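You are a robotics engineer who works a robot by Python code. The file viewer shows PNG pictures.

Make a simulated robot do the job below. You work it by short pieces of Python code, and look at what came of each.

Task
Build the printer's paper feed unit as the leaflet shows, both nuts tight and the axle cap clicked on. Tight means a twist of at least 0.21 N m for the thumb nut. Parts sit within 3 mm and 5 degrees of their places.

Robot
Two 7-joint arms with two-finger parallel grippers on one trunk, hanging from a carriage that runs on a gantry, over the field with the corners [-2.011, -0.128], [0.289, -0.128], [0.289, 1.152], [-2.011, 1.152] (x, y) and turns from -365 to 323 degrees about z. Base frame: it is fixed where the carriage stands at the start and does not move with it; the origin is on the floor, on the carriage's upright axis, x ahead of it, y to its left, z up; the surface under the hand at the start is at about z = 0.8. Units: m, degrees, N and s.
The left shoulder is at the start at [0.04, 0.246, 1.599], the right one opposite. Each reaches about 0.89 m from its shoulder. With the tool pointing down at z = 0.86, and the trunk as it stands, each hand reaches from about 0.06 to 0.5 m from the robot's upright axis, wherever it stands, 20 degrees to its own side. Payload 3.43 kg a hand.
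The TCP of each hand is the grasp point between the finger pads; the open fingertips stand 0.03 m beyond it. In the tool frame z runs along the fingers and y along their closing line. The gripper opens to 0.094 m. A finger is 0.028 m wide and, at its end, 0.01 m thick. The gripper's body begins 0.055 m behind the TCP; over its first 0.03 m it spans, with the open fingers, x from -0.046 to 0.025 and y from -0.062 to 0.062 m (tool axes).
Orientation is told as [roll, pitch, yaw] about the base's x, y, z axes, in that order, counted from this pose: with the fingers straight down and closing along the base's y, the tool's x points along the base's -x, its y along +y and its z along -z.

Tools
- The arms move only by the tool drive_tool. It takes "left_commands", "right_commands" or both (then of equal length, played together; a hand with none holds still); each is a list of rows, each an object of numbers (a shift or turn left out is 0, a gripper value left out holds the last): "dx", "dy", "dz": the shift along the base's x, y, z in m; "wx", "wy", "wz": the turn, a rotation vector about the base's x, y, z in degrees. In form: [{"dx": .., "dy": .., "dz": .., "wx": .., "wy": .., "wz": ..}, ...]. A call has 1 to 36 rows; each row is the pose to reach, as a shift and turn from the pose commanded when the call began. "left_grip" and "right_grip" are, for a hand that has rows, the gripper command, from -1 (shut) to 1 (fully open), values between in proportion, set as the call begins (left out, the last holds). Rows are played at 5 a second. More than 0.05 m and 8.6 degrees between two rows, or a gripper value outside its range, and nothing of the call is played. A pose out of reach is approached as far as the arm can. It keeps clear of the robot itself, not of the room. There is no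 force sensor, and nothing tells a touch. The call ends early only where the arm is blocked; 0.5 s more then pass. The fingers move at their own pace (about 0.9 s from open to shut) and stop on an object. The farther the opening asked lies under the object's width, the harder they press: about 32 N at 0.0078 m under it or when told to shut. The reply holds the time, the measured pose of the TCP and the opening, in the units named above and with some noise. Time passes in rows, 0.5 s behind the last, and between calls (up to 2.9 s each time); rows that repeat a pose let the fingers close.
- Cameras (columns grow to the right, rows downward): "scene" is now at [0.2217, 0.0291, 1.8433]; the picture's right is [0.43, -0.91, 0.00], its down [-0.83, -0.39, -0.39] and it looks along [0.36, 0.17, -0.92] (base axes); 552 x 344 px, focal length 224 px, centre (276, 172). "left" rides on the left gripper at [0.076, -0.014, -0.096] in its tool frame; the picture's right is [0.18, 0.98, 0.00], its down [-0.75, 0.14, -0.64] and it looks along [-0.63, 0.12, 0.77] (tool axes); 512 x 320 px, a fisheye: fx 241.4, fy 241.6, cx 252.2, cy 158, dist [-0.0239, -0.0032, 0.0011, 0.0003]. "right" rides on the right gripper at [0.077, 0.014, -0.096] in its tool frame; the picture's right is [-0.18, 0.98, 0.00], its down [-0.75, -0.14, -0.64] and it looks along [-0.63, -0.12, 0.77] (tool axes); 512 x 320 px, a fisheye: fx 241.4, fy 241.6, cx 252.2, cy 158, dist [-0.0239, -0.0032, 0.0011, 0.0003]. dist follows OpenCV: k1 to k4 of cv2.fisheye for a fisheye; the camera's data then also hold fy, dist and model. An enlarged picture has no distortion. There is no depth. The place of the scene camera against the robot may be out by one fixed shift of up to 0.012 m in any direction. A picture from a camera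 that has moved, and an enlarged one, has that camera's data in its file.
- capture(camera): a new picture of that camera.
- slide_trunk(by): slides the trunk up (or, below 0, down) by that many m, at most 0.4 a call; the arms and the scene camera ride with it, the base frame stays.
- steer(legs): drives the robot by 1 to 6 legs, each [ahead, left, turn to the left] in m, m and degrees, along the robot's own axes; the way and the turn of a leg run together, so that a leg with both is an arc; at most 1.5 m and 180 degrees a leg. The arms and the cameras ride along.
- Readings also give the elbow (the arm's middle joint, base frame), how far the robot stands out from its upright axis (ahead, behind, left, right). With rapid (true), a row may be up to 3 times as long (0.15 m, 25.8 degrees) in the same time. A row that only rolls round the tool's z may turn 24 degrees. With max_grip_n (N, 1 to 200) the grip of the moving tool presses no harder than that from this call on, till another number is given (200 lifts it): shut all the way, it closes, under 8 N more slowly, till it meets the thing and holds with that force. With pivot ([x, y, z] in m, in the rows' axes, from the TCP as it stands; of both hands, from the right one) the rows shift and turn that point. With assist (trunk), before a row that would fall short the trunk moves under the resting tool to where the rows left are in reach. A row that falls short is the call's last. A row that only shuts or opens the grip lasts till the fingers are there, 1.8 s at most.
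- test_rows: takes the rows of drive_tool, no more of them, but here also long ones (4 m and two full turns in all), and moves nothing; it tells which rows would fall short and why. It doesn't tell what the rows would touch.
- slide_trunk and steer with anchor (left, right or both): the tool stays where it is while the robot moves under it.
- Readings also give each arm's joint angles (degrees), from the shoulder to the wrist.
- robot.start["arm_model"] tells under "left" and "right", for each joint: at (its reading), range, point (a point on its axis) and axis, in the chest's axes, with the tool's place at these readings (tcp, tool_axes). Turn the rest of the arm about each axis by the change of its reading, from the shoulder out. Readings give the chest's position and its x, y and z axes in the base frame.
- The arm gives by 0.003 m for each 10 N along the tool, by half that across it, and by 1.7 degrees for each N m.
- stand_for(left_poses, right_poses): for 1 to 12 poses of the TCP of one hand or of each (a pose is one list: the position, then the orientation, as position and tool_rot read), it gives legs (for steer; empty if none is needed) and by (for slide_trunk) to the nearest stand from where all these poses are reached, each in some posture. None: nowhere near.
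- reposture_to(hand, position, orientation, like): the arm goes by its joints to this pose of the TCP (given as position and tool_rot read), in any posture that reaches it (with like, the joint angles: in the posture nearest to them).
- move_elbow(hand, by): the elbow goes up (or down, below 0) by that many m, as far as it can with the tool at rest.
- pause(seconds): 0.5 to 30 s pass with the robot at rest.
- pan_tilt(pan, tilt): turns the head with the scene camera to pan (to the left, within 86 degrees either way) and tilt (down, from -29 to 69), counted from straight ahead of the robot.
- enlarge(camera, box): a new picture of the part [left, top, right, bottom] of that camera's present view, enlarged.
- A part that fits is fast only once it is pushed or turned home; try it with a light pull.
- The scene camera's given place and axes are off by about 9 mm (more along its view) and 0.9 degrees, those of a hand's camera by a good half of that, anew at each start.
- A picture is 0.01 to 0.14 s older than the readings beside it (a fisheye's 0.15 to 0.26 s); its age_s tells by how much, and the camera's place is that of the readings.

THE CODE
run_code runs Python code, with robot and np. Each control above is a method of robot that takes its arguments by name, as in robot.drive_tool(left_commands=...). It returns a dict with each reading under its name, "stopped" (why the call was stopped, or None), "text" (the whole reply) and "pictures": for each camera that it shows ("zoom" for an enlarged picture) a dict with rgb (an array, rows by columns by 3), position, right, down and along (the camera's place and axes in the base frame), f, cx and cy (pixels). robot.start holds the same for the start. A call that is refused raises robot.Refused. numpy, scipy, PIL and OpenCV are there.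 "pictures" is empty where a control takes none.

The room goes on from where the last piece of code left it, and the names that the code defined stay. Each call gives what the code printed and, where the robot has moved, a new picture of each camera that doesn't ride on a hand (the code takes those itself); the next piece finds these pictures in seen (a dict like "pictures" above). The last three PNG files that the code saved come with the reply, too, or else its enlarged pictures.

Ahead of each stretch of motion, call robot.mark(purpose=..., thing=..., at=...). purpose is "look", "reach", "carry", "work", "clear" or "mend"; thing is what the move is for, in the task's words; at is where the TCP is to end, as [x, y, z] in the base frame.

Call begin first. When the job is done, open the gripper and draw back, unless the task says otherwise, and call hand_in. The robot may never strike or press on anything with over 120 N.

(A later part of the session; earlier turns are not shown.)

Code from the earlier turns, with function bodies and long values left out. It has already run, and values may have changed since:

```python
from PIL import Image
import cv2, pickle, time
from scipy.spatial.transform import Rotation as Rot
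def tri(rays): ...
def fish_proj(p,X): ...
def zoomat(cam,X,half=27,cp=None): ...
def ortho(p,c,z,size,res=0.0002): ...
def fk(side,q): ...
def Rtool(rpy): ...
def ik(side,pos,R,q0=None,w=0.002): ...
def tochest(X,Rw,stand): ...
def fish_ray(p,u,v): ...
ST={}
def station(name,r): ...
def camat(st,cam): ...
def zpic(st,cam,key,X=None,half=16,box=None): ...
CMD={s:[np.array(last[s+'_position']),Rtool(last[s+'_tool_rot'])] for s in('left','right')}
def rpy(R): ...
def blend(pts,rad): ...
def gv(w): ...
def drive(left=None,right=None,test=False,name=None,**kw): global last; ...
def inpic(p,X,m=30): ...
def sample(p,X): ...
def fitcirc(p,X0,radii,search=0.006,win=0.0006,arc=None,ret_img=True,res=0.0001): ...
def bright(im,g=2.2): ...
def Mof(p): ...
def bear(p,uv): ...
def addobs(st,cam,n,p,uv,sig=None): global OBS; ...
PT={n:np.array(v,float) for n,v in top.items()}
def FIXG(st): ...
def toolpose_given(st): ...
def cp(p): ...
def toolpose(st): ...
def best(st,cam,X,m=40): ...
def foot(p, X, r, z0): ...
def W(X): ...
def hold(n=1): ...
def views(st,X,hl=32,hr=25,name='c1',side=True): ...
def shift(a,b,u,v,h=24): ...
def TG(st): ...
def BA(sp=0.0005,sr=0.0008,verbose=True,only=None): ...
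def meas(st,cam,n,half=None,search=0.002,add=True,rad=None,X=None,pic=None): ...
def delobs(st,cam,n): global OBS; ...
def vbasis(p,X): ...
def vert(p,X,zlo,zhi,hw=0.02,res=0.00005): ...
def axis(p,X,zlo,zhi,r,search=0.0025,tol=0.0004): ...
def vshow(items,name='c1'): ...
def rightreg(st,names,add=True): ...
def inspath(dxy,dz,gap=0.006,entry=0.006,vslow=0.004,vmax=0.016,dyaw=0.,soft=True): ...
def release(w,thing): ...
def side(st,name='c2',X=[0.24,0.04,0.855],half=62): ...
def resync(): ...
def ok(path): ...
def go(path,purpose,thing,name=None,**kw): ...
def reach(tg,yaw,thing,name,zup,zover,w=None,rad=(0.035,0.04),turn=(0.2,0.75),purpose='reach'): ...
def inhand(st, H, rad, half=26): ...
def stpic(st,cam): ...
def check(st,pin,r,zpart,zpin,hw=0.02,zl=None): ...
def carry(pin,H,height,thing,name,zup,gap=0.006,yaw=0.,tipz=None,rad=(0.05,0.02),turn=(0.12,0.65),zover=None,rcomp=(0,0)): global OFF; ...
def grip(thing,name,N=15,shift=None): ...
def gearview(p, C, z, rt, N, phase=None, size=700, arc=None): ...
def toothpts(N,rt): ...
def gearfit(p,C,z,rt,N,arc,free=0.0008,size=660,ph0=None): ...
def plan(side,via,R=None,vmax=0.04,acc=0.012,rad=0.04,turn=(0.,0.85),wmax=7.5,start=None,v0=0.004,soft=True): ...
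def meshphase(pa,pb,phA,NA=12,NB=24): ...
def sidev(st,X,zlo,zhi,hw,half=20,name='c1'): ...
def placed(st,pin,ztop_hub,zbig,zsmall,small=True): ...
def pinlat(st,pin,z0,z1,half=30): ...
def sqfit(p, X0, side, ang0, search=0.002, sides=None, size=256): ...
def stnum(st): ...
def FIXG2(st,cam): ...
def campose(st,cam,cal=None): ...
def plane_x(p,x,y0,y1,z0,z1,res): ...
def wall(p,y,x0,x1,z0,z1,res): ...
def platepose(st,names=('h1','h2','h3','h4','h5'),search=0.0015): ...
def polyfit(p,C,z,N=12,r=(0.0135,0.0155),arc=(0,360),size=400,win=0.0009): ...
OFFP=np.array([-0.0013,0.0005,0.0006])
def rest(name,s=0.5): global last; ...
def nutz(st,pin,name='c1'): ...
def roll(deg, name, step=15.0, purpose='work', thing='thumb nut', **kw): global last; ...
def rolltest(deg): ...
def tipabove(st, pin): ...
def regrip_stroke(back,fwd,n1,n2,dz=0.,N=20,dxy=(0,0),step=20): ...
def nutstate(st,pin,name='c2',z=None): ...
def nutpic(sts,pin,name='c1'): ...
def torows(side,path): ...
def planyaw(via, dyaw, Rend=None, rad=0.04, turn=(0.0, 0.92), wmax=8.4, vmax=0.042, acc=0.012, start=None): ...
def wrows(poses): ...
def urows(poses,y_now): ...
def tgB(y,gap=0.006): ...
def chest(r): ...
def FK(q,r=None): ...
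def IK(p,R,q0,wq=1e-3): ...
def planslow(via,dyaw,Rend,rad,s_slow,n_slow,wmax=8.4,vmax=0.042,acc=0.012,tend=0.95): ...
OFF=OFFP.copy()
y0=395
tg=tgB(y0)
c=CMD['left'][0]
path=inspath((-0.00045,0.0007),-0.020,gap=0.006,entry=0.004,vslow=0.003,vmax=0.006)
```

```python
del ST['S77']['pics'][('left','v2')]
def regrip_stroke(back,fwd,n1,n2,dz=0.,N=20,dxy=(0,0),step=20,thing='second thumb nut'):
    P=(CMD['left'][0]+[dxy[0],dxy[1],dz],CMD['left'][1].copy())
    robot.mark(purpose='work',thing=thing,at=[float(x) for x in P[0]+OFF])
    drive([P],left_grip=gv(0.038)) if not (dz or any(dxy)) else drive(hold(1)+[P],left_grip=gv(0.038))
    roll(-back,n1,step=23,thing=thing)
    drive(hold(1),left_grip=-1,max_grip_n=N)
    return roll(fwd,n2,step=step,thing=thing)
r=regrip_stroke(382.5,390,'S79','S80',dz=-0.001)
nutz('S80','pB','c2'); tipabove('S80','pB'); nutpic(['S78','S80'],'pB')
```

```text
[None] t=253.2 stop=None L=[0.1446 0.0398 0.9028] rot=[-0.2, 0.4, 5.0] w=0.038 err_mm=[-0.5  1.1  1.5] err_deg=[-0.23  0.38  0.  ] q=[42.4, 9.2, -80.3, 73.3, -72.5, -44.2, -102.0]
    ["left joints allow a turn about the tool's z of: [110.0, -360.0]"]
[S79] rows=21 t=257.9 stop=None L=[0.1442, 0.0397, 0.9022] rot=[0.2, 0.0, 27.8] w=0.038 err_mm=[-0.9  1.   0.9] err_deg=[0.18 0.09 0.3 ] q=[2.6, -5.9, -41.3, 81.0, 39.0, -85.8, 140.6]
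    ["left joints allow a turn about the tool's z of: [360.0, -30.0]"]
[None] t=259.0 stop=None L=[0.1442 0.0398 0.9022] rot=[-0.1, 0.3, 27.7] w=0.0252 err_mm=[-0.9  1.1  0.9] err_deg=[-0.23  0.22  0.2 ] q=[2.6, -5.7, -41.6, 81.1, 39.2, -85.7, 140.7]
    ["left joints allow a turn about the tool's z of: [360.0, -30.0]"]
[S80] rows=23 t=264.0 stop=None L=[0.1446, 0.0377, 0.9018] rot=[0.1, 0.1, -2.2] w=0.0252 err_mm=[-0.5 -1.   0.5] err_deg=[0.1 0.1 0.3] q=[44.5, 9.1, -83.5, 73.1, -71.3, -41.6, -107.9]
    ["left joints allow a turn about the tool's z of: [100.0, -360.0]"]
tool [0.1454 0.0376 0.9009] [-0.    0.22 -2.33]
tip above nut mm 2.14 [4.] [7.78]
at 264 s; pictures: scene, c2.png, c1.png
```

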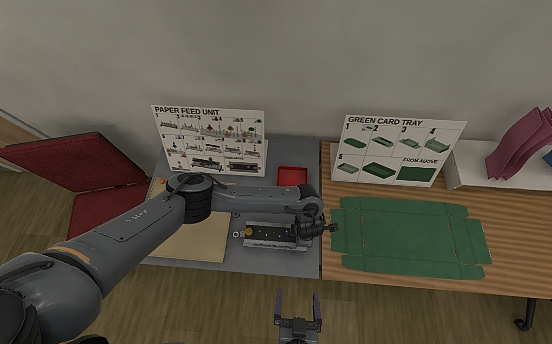

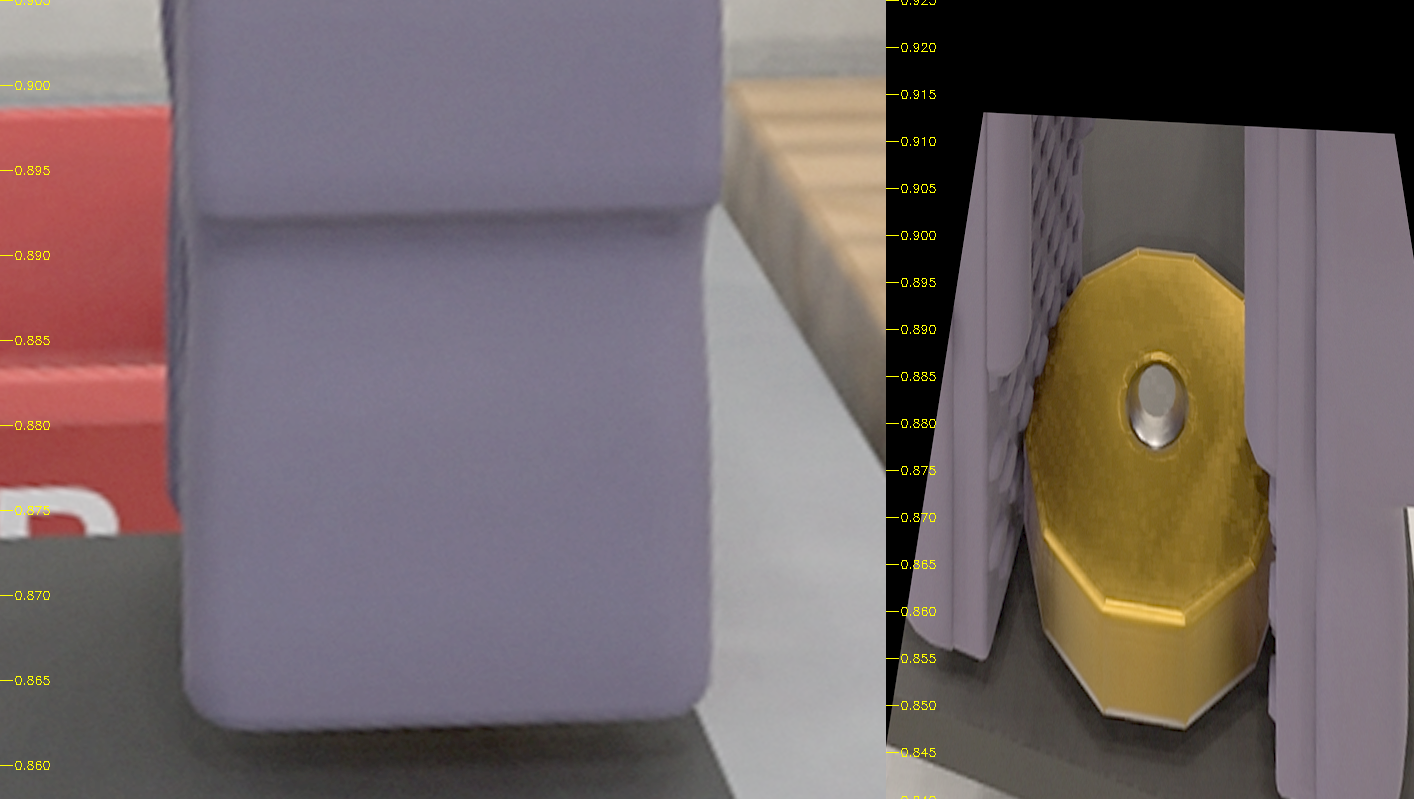

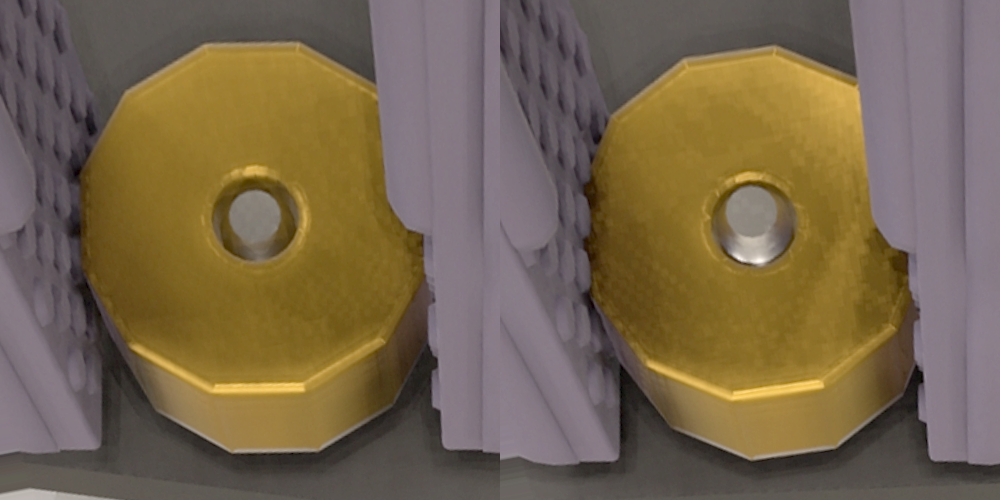

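```python
r=regrip_stroke(360,360,'S81','S82',dz=-0.0007)
nutz('S82','pB','c2'); nutpic(['S80','S82'],'pB')
```

```text
[None] t=265.1 stop=None L=[0.1434 0.038  0.9013] rot=[0.0, 0.3, -2.4] w=0.038 err_mm=[-1.7 -0.7  0.7] err_deg=[0.01 0.3  0.1 ] q=[44.5, 9.0, -83.6, 73.1, -71.4, -41.6, -107.9]
    ["left joints allow a turn about the tool's z of: [100.0, -360.0]"]
[S81] rows=20 t=269.5 stop=None L=[0.1437, 0.0377, 0.9018] rot=[0.0, -0.1, -2.2] w=0.038 err_mm=[-1.4 -1.   1.2] err_deg=[-0.  -0.1  0.3] q=[2.6, -4.4, -40.8, 82.2, 28.5, -86.6, 120.6]
    ["left joints allow a turn about the tool's z of: [360.0, -60.0]"]
[None] t=270.7 stop=None L=[0.1433 0.0374 0.9015] rot=[0.0, -0.1, -2.2] w=0.0252 err_mm=[-1.8 -1.3  0.9] err_deg=[-0.  -0.1  0.3] q=[2.5, -4.3, -40.8, 82.4, 28.5, -86.6, 120.6]
    ["left joints allow a turn about the tool's z of: [360.0, -60.0]"]
[S82] rows=21 t=275.3 stop=None L=[0.1437, 0.0373, 0.9003] rot=[-0.1, 0.1, -2.5] w=0.0252 err_mm=[-1.4 -1.4 -0.3] err_deg=[-0.1  0.1  0. ] q=[44.3, 9.0, -83.4, 72.9, -71.4, -41.8, -108.2]
    ["left joints allow a turn about the tool's z of: [100.0, -360.0]"]
tool [0.143  0.0377 0.8995] [ 0.    0.1  -2.44]
at 275 s; pictures: scene, c2.png, c1.png
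```

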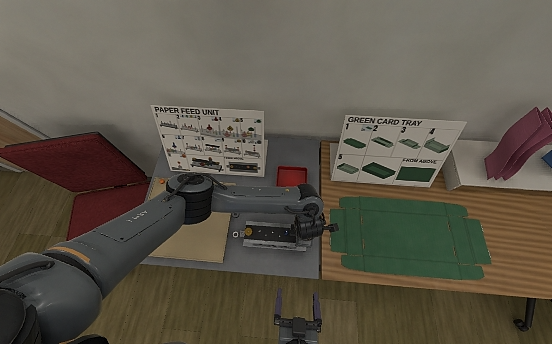

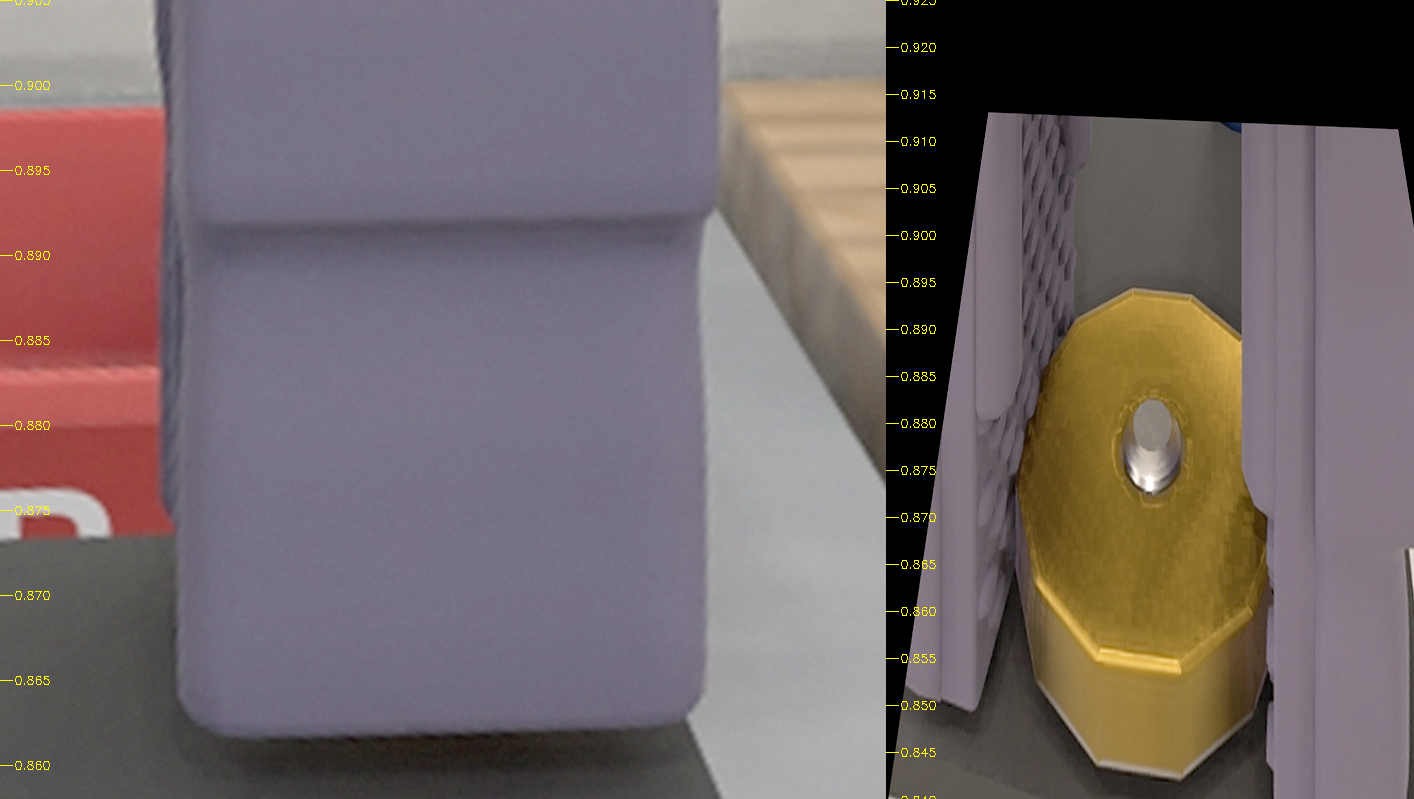

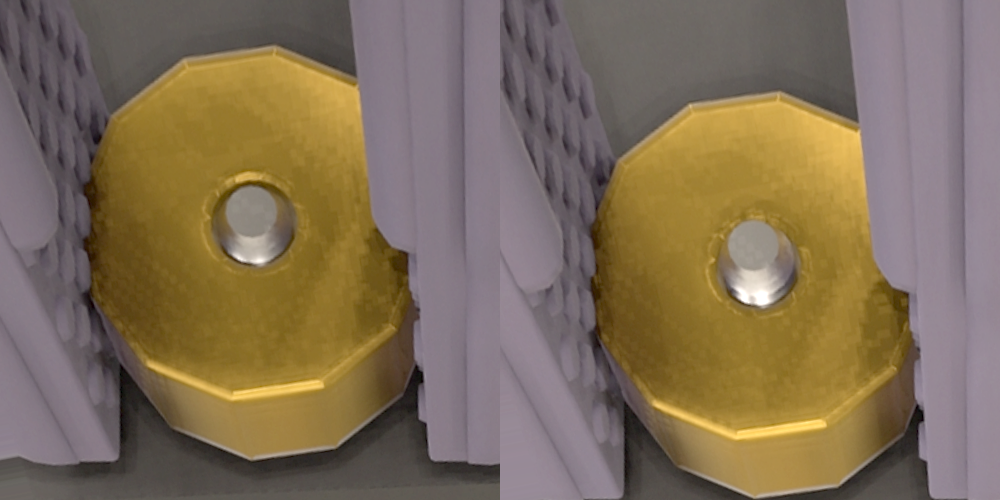

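```python
r=regrip_stroke(360,305,'S83','S84',N=30)
nutz('S84','pB','c2'); nutpic(['S82','S84'],'pB')
```

```text
[None] t=276.3 stop=None L=[0.1451 0.0387 0.9016] rot=[0.0, 0.0, -2.2] w=0.0383 err_mm=[0. 0. 1.] err_deg=[0.  0.  0.3] q=[44.3, 8.9, -83.3, 73.0, -71.7, -41.9, -107.7]
    ["left joints allow a turn about the tool's z of: [100.0, -360.0]"]
[S83] rows=20 t=280.6 stop=None L=[0.1449, 0.0387, 0.9015] rot=[-0.4, 0.4, -2.2] w=0.0383 err_mm=[-0.2  0.   0.9] err_deg=[-0.38  0.42  0.3 ] q=[2.1, -4.0, -40.7, 82.9, 26.9, -86.1, 122.0]
    ["left joints allow a turn about the tool's z of: [360.0, -60.0]"]
[None] t=281.4 stop=None L=[0.1447 0.0386 0.9022] rot=[-0.5, 0.4, -2.2] w=0.025 err_mm=[-0.4 -0.1  1.6] err_deg=[-0.48  0.42  0.3 ] q=[2.1, -3.9, -40.7, 82.9, 26.9, -86.0, 122.0]
    ["left joints allow a turn about the tool's z of: [360.0, -60.0]"]
[S84] rows=19 t=286.0 stop=None L=[0.1434, 0.0386, 0.8998] rot=[-0.2, 0.2, 52.7] w=0.025 err_mm=[-1.7 -0.1 -0.8] err_deg=[-0.28 -0.04  0.2 ] q=[35.9, 8.1, -69.6, 71.8, -74.9, -52.6, -61.1]
    ["left joints allow a turn about the tool's z of: [160.0, -360.0]"]
tool [0.1435 0.0381 0.9   ] [-0.07  0.2  52.73]
at 286 s; pictures: scene, c2.png, c1.png
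```

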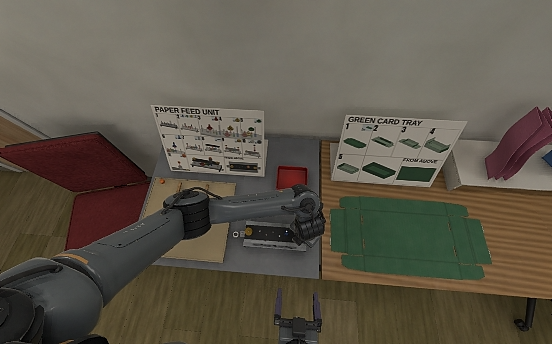

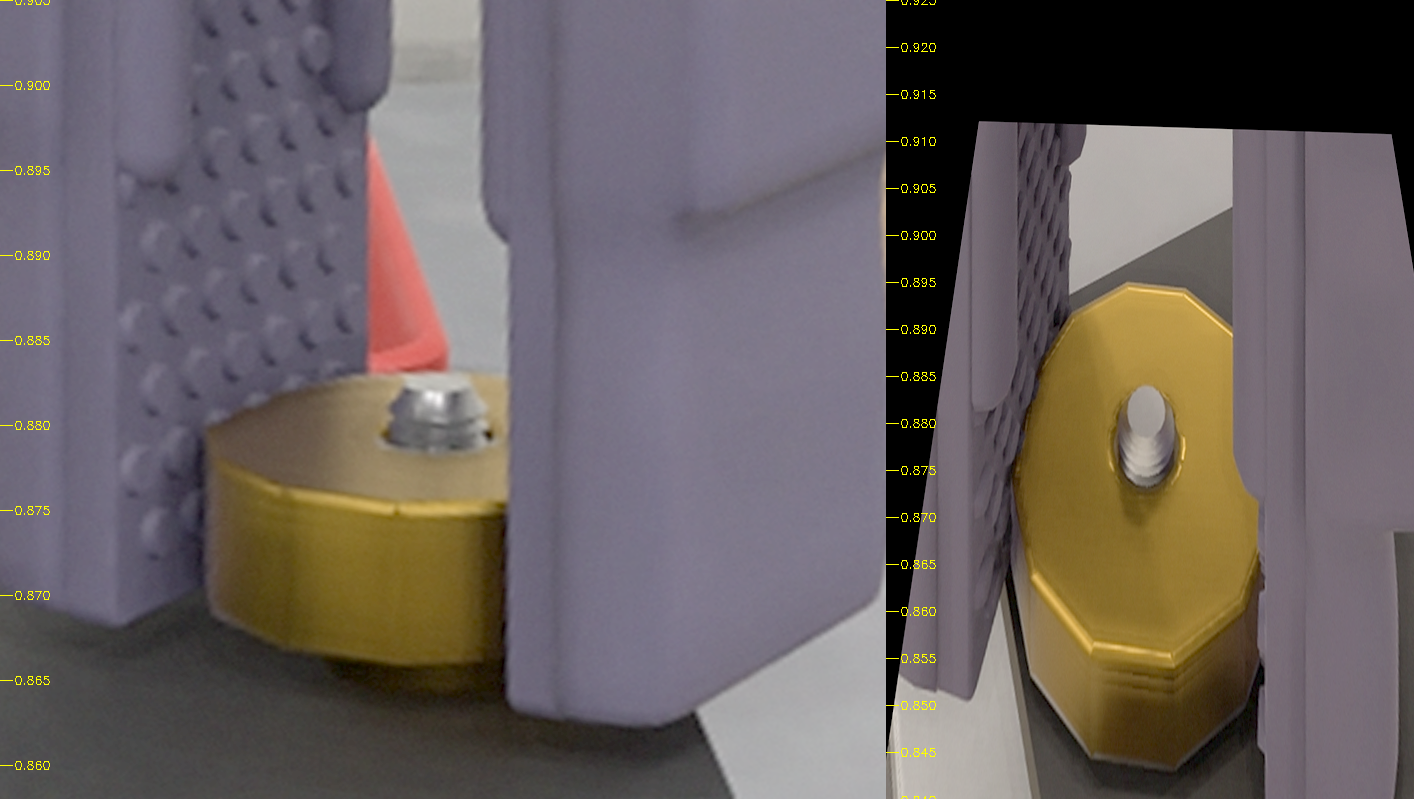

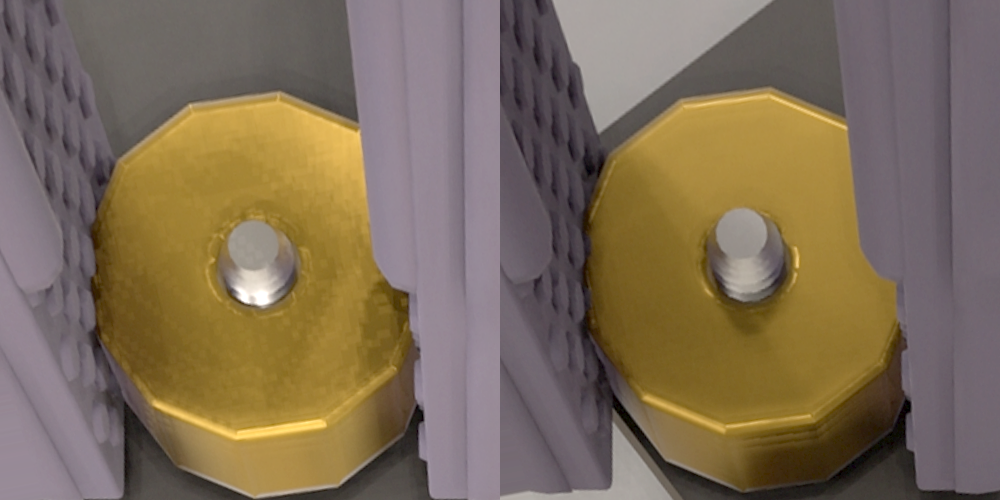

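```python
r=roll(36,'S85',step=7,thing='second thumb nut')
nutpic(['S84','S85'],'pB'); print(rpy(toolpose('S85')[1]),rpy(CMD['left'][1]))
```

```text
[S85] rows=6 t=287.7 stop=None L=[0.1439, 0.0385, 0.8999] rot=[-0.2, 0.1, 17.4] w=0.0253 err_mm=[-1.2 -0.2 -0.7] err_deg=[-0.22  0.04  0.9 ] q=[41.7, 8.9, -79.0, 72.6, -72.6, -45.3, -90.6]
    ["left joints allow a turn about the tool's z of: [120.0, -360.0]"]
[-0.0474  0.1607 17.4567] [ 0.   0.  16.5]
at 288 s; pictures: scene, c1.png
```

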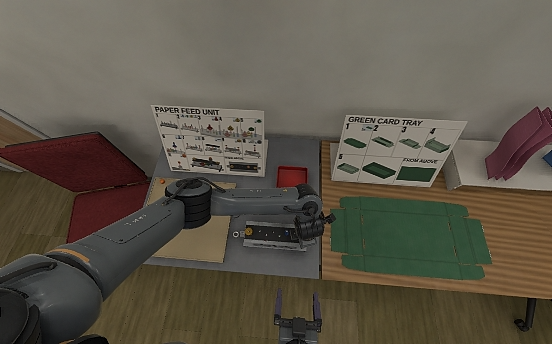

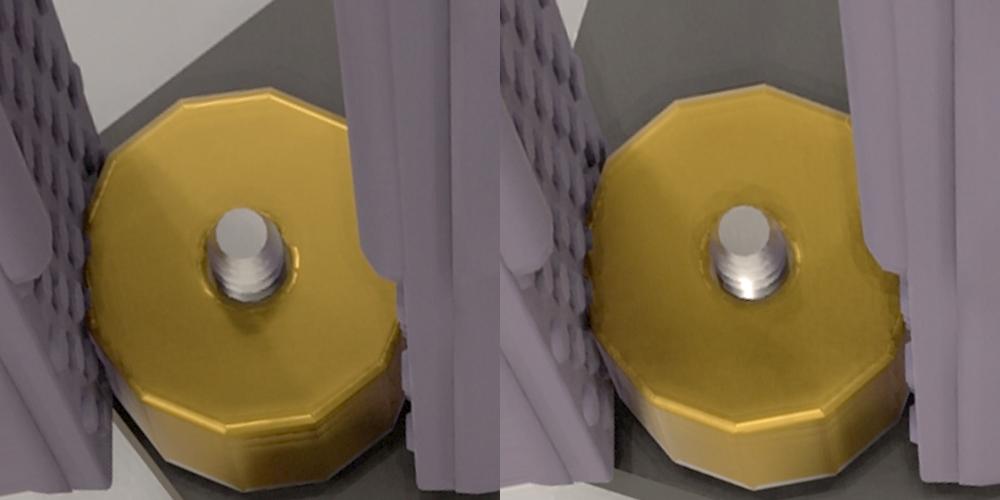

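```python
r=roll(6,'S86',step=3,thing='second thumb nut')
nutpic(['S84','S85','S86'],'pB'); print(rpy(toolpose('S86')[1]),rpy(CMD['left'][1]))
for st in ST:
    ks=[k for k in ST[st]['pics'] if any(n in str(k[1]) for n in('rol','cap','ring'))]
    if ks: print(st,ks,np.round(toolpose(st)[0],3) if st not in('S0',) else '')
```

```text
[S86] rows=3 t=288.6 stop=None L=[0.145, 0.0389, 0.9016] rot=[-0.2, 0.1, 11.5] w=0.026 err_mm=[-0.1  0.2  1. ] err_deg=[-0.22  0.06  1.  ] q=[42.6, 9.0, -80.7, 73.0, -72.4, -44.2, -95.5]
    ["left joints allow a turn about the tool's z of: [120.0, -360.0]"]
[-0.3467  0.1094 11.5811] [ 0.   0.  10.5]
S1 [('left', 'cap'), ('left', 'rol1')] [ 0.513 -0.094  1.109]
S2 [('left', 'rol1')] [0.495 0.099 1.13 ]
S3 [('left', 'rol1')] [0.495 0.098 0.931]
S6 [('left', 'ring'), ('scene', 'ring'), ('left', 'rol1'), ('left', 'rol2')] [0.455 0.02  0.847]
S14 [('left', 'ring'), ('left', 'rol1'), ('left', 'rol2')] [0.367 0.146 0.833]
S26 [('left', 'cap')] [ 0.759 -0.08   0.855]
S30 [('left', 'cap')] [0.667 0.042 0.847]
S38 [('left', 'ring'), ('left', 'rol1'), ('left', 'rol2')] [ 0.463 -0.112  0.857]
S41 [('scene', 'ring')] [0.144 0.039 0.938]
S44 [('left', 'cap')] [ 0.678 -0.012  0.856]
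at 289 s; pictures: scene, c1.png
```

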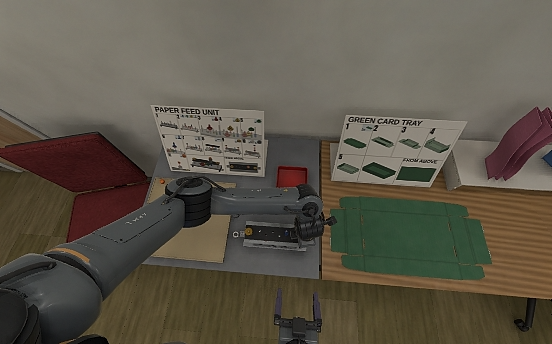

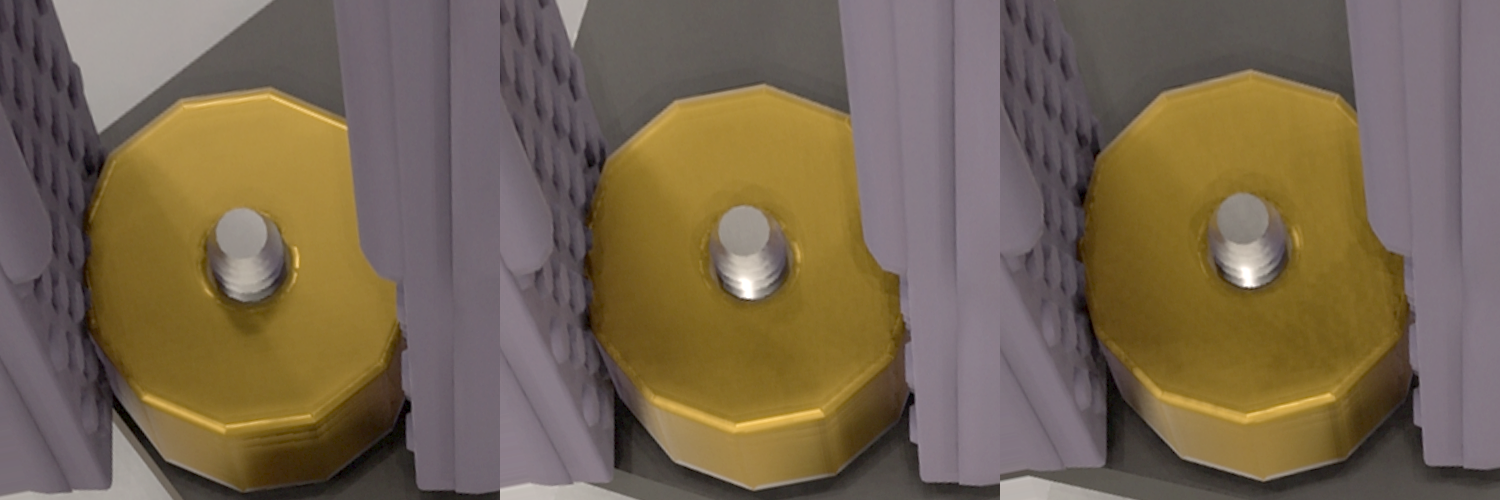

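```python
ims=[]
for st in('S6','S14','S38'):
    for n,z in(('rol1',0.819),('rol2',0.811)):
        p=cp(ST[st]['pics'][('left',n)]); O=bright(ortho(p,PT[n][:2],z,0.06,0.06/400)).copy(); cv2.putText(O,f'{st} {n}',(3,14),cv2.FONT_HERSHEY_SIMPLEX,0.5,(255,255,255),1); ims.append(cv2.resize(O,(400,400)))
Image.fromarray(np.vstack([np.hstack(ims[0::2]),np.hstack(ims[1::2])])).save('c1.png')
import glob,os
print([ (os.path.basename(f)) for f in glob.glob('*.png')])
p=zpic('S86','right','leaf',[0.62,-0.26,0.87],60); Image.fromarray(p['rgb'][::-1,::-1]).resize((1100,1100),Image.LANCZOS).save('c2.png')
```

```text
['a1.png', 'e2.png', 'a3.png', 'a2.png', 'c2.png', 'd3.png', 'd2.png', 'b2.png', 'c1.png', 'c3.png', 'e3.png', 'd1.png', 'b1.png', 'e1.png']
at 289 s; pictures: c1.png, c2.png
```

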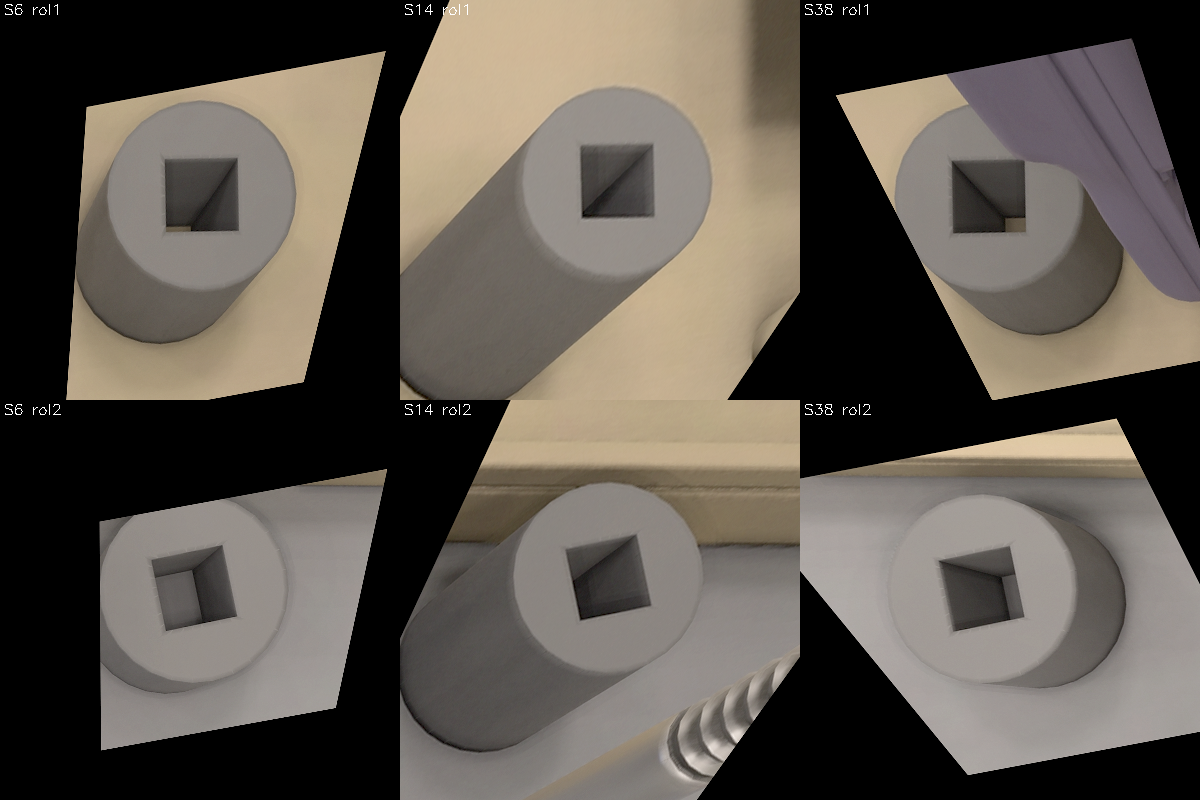

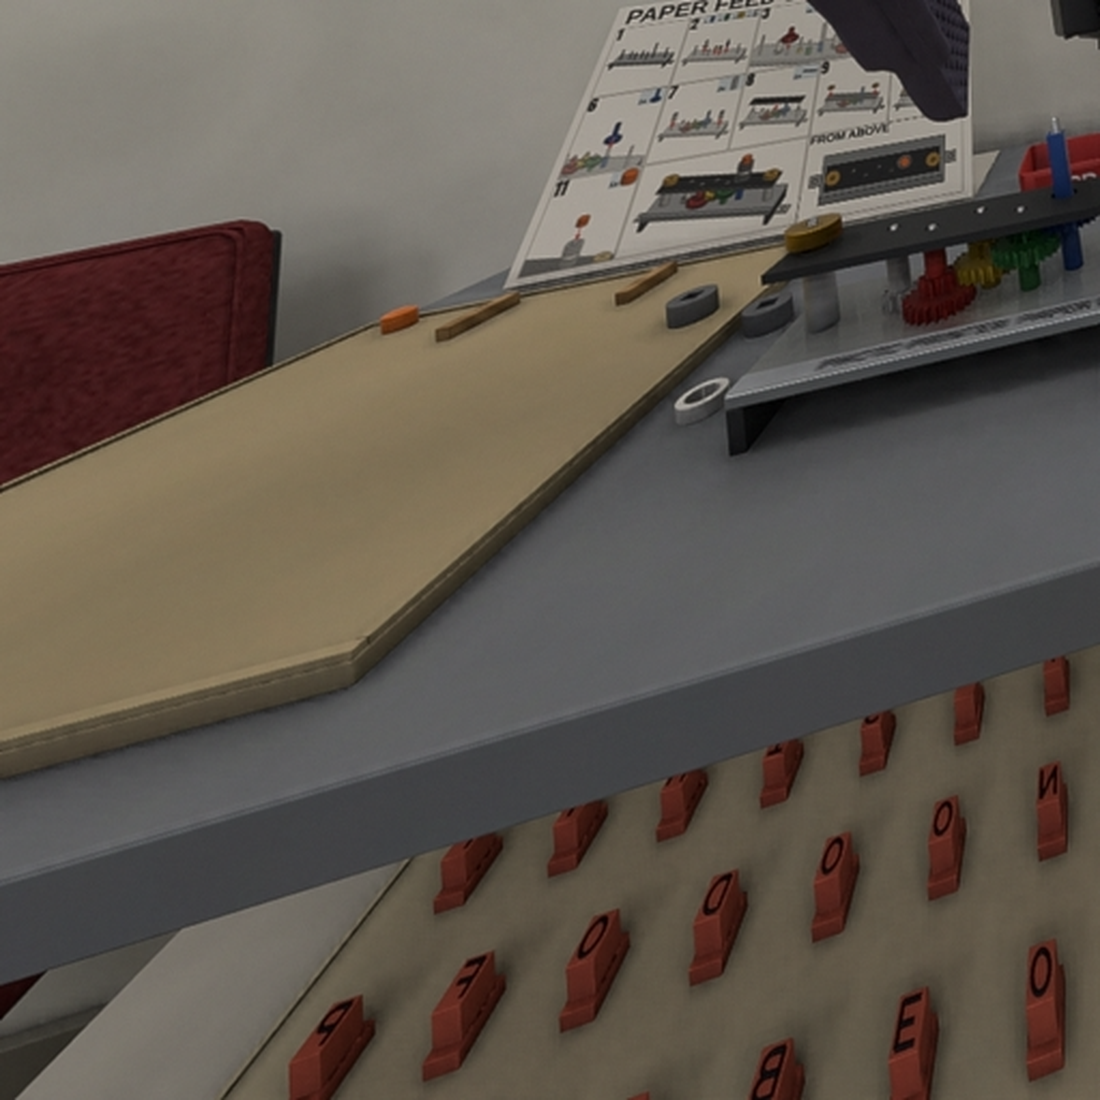

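```python
init={('S6','rol1'):(201,194),('S14','rol1'):(217,180),('S38','rol1'):(189,196),('S6','rol2'):(194,188),('S14','rol2'):(208,177),('S38','rol2'):(182,189)}
ims=[]; RANG={}
for n,z,a0 in(('rol1',0.819,0.5),('rol2',0.811,12)):
    rays=[]; fits=[]
    for st in('S6','S14','S38'):
        p=cp(ST[st]['pics'][('left',n)]); u,v=init[(st,n)]; X0=np.array([PT[n][0]-(v-200)*0.00015,PT[n][1]-(u-200)*0.00015,z])
        o=sqfit(p,X0,[0.011],a0,search=0.0006); ims.append(o['img']); d=o['X']-p['position']; rays.append((p['position'],d/np.linalg.norm(d)))
        oc=fitcirc(p,o['X'],(0.014,),search=0)
        print(st,n,o['X'],round(o['ang'],2),(o['side']*1000).round(2),round(o['mad'],3),'outer',(oc['r']*2000).round(2)); fits.append(o['ang'])
    X,e=tri(rays); print(n,X,np.round(e,5)); PT[n+'m']=X; RANG[n]=np.median(fits)
Image.fromarray(np.vstack([np.hstack(ims[:3]),np.hstack(ims[3:])])).resize((1152,768)).save('c1.png')
p=zpic('S86','right','leaf2',[0.52,-0.25,0.855],26); a=p['rgb'][::-1,::-1]
q=zpic('S86','scene','leaf',box=[225,128,273,158]); b=q['rgb']
Image.fromarray(np.hstack([cv2.resize(a,(800,800),interpolation=cv2.INTER_CUBIC),cv2.resize(b,(int(800*b.shape[1]/b.shape[0]),800),interpolation=cv2.INTER_CUBIC)])).resize((1800,692)).save('c2.png')
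```

```text
S6 rol1 [ 0.4688 -0.0563  0.819 ] 1.05 [10.9] 0.009 outer [28.32]
S14 rol1 [ 0.4708 -0.0586  0.819 ] 1.13 [10.86] 0.014 outer [28.39]
S38 rol1 [ 0.4686 -0.0543  0.819 ] 0.99 [10.88] 0.008 outer [28.33]
rol1 [ 0.4675 -0.0553  0.8208] [0.0001 0.0002 0.0001]
S6 rol2 [ 0.4098 -0.0371  0.811 ] 11.69 [10.9] 0.014 outer [28.26]
S14 rol2 [ 0.4114 -0.0393  0.811 ] 11.86 [10.87] 0.015 outer [28.39]
S38 rol2 [ 0.4097 -0.0352  0.811 ] 11.69 [10.87] 0.005 outer [28.35]
rol2 [ 0.4094 -0.0365  0.8128] [0. 0. 0.]
at 289 s; pictures: c1.png, c2.png
```

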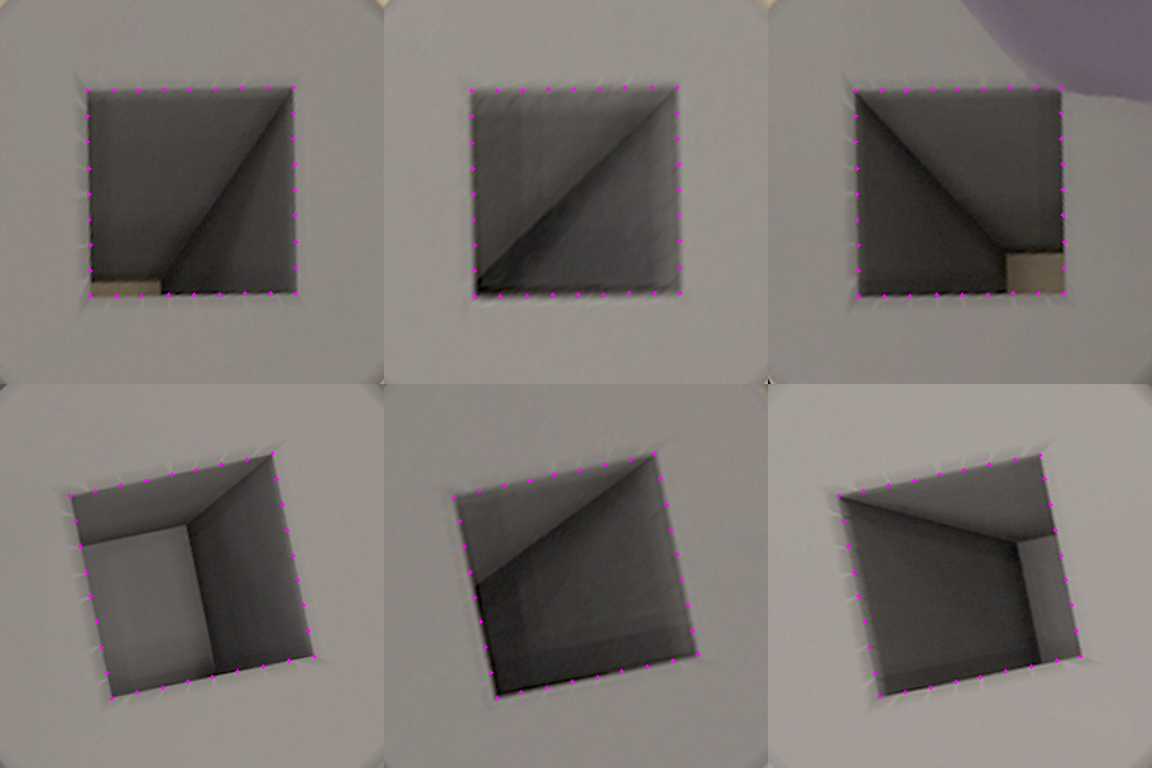

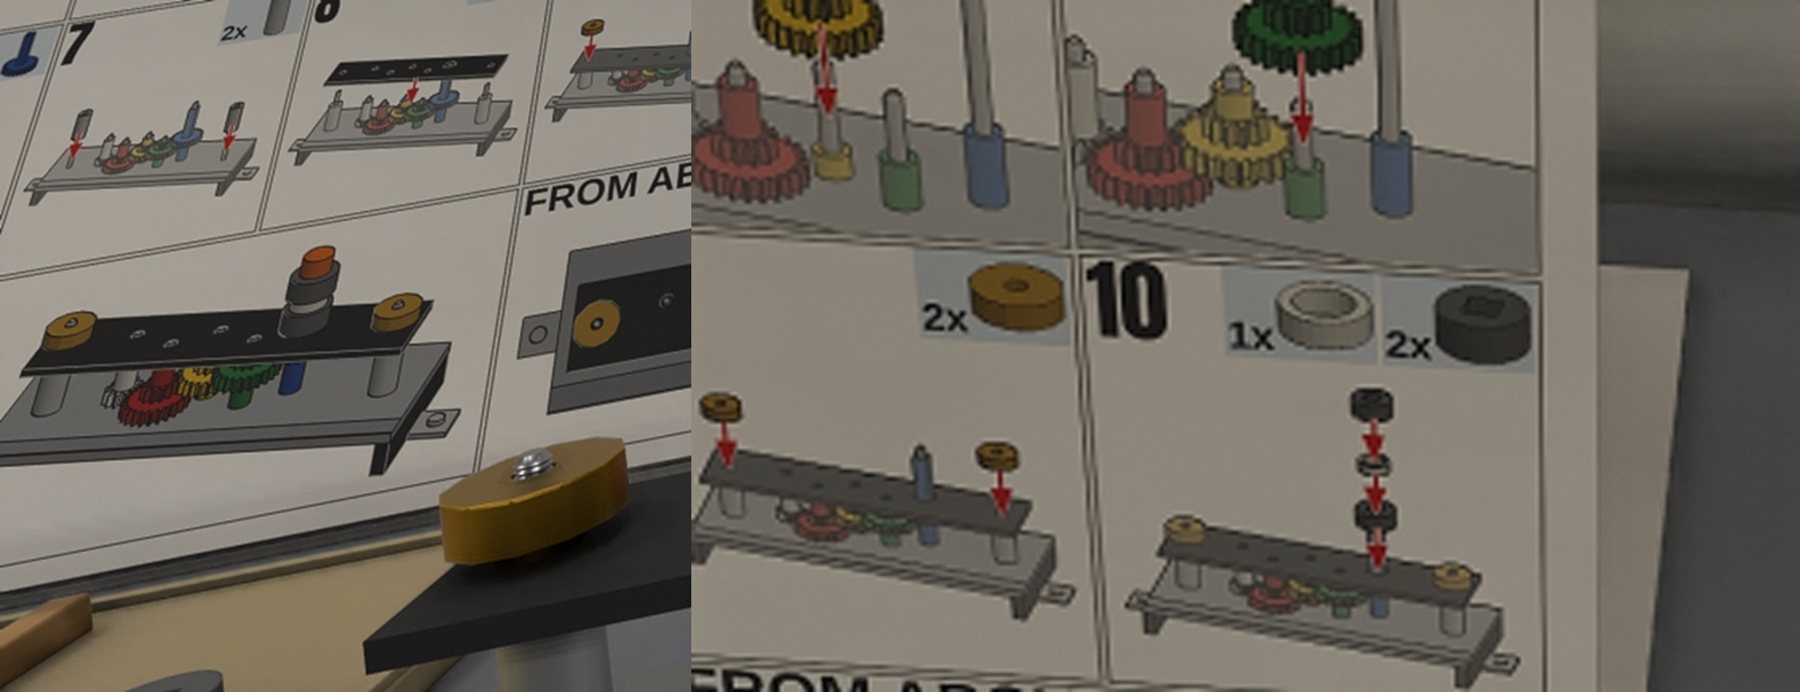

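```python
PT['rol1']=PT['rol1m'].copy(); PT['rol2']=PT['rol2m'].copy()
X=PT['p5']; p=cp(zpic('S86','right','shaft',[X[0],X[1],0.892],20))
vshow([(p,X,0.862,0.916,0.012,[])],'c1')
p2=cp(zpic('S86','right','shaft2',[X[0],X[1],0.904],8))
ims=[bright(ortho(p2,X[:2],z,0.024,0.024/500)) for z in(0.9025,0.9030,0.9035)]
Image.fromarray(np.hstack(ims)).save('c2.png'); print(p['position'], np.degrees(np.arctan2(*(X-p['position'])[1::-1])))
c=CMD['left'][0]; tg=np.array([PT['rol1'][0],PT['rol1'][1],0.841]); yw=203.5
path=planyaw([[c[0],c[1],0.965],[0.26,0.01,0.965],W([tg[0],tg[1],0.90]),W(tg)],yw-10.5,Rtool([0,0,yw]),rad=[0.02,0.05,0.035],turn=(0.05,0.92))
print(len(path),ok(path))
for P,R in path[::2]: print(P.round(3),rpy(R)[2].round(0))
```

```text
[0.1763 0.3657 0.9735] -85.83810409075696
28 True
[0.145 0.039 0.906] 11.0
[0.145 0.039 0.932] 21.0
[0.165 0.034 0.965] 38.0
[0.218 0.02  0.965] 55.0
[0.271 0.006 0.959] 71.0
[ 0.322 -0.01   0.945] 88.0
[ 0.372 -0.025  0.93 ] 105.0
[ 0.422 -0.041  0.914] 122.0
[ 0.459 -0.053  0.895] 138.0
[ 0.469 -0.056  0.866] 155.0
[ 0.469 -0.056  0.847] 172.0
[ 0.469 -0.056  0.842] -171.0
[ 0.469 -0.056  0.841] -158.0
[ 0.469 -0.056  0.84 ] -156.0
at 289 s; pictures: scene, c1.png, c2.png
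```

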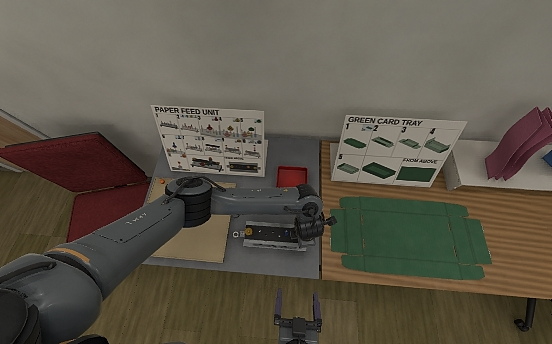

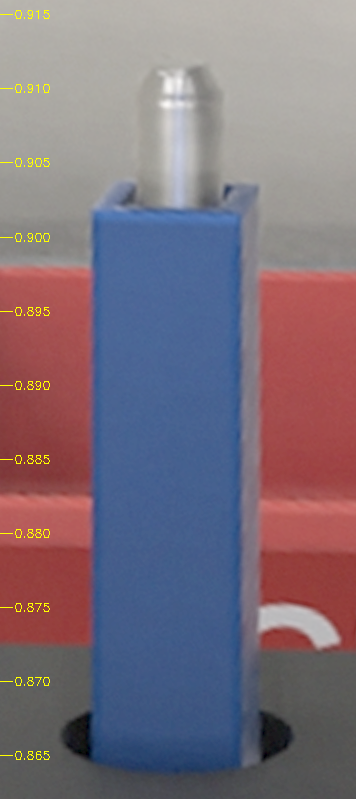

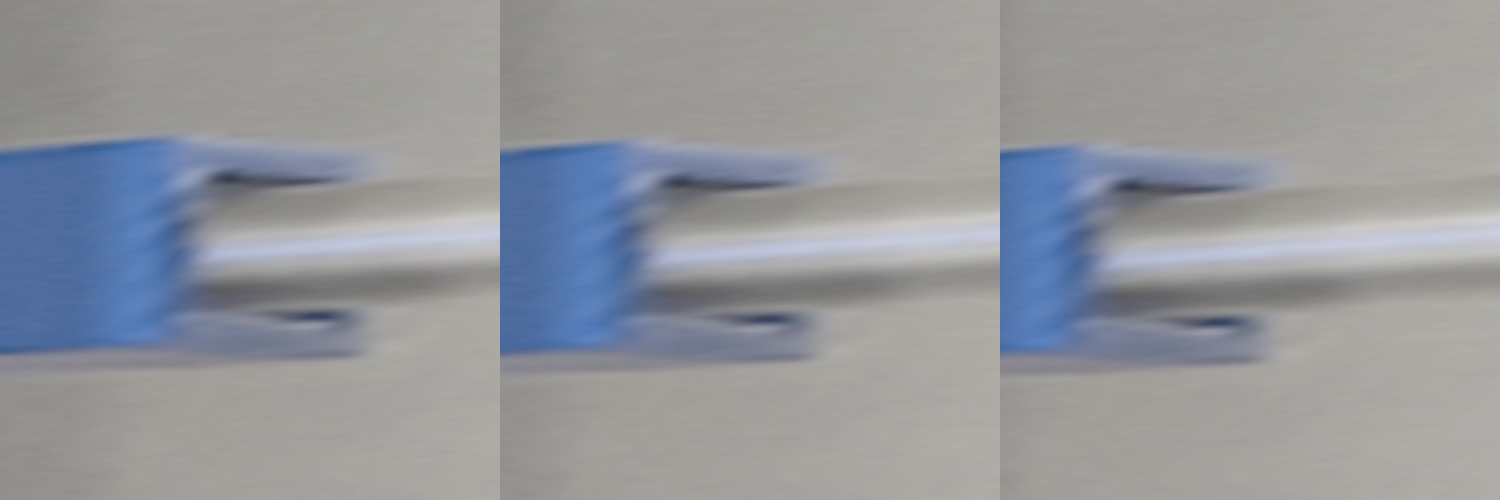

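```python
release(0.044,'second thumb nut')
c=CMD['left'][0]
path=planyaw([[c[0],c[1],0.965],[0.26,0.01,0.965],W([tg[0],tg[1],0.90]),W(tg)],yw-10.5,Rtool([0,0,yw]),rad=[0.02,0.05,0.035],turn=(0.04,0.88),vmax=0.021)
print(len(path))
r=go(path,'reach','first roller','S87')
def rolpic(st,X,ang,name='c1',search=0.0015):
    p=cp(zpic(st,'left','rol',X,48)); oc=fitcirc(p,X,(0.014,),search=0.003); o=sqfit(p,X,[0.0108],ang,search=search); t,R=toolpose(st)
    o=sqfit(p,o['X'],[0.0108],o['ang'],search=0.0005)
    print('hole',o['X'],'ang',round(o['ang'],2),(o['side']*1000).round(2),round(o['mad'],3),'outer',oc['X'],(oc['r']*2000).round(2),'| tool',t,rpy(R).round(2),'in tool',R.T@(o['X']-t))
    Image.fromarray(np.hstack([cv2.resize(p['rgb'],(700,700)),cv2.resize(o['img'],(700,700))])).save(name+'.png'); return o
o=rolpic('S87',PT['rol1'],1.05)
sidev('S87',PT['pB'],0.855,0.895,0.026,half=18,name='c2')
```

```text
[None] t=290.2 stop=None L=[0.145 0.039 0.902] rot=[-0.3, 0.2, 10.7] w=0.0438 err_mm=[-0.1  0.3  1.4] err_deg=[-0.33  0.14  0.2 ] q=[42.8, 9.1, -80.8, 73.2, -72.3, -44.0, -96.2]
    ["left joints allow a turn about the tool's z of: [120.0, -360.0]"]
29
[S87] t=296.1 stop=None L=[ 0.4688 -0.0552  0.8414] rot=[-0.2, 0.1, -156.3] w=0.0438 err_mm=[0.  0.6 1. ] err_deg=[ 0.22 -0.01  0.2 ] q=[33.5, 51.2, -79.8, 83.7, -48.1, -27.3, 62.6]
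    ["left joints allow a turn about the tool's z of: [260.0, -280.0]"]
hole [ 0.4683 -0.055   0.8208] ang 0.94 [10.74] 0.029 outer [ 0.4684 -0.055   0.8208] [28.2] | tool [ 0.469  -0.0557  0.8411] [  -0.09    0.36 -156.27] in tool [-0.0006 -0.0009  0.0204]
at 296 s; pictures: scene, c1.png, c2.png
```

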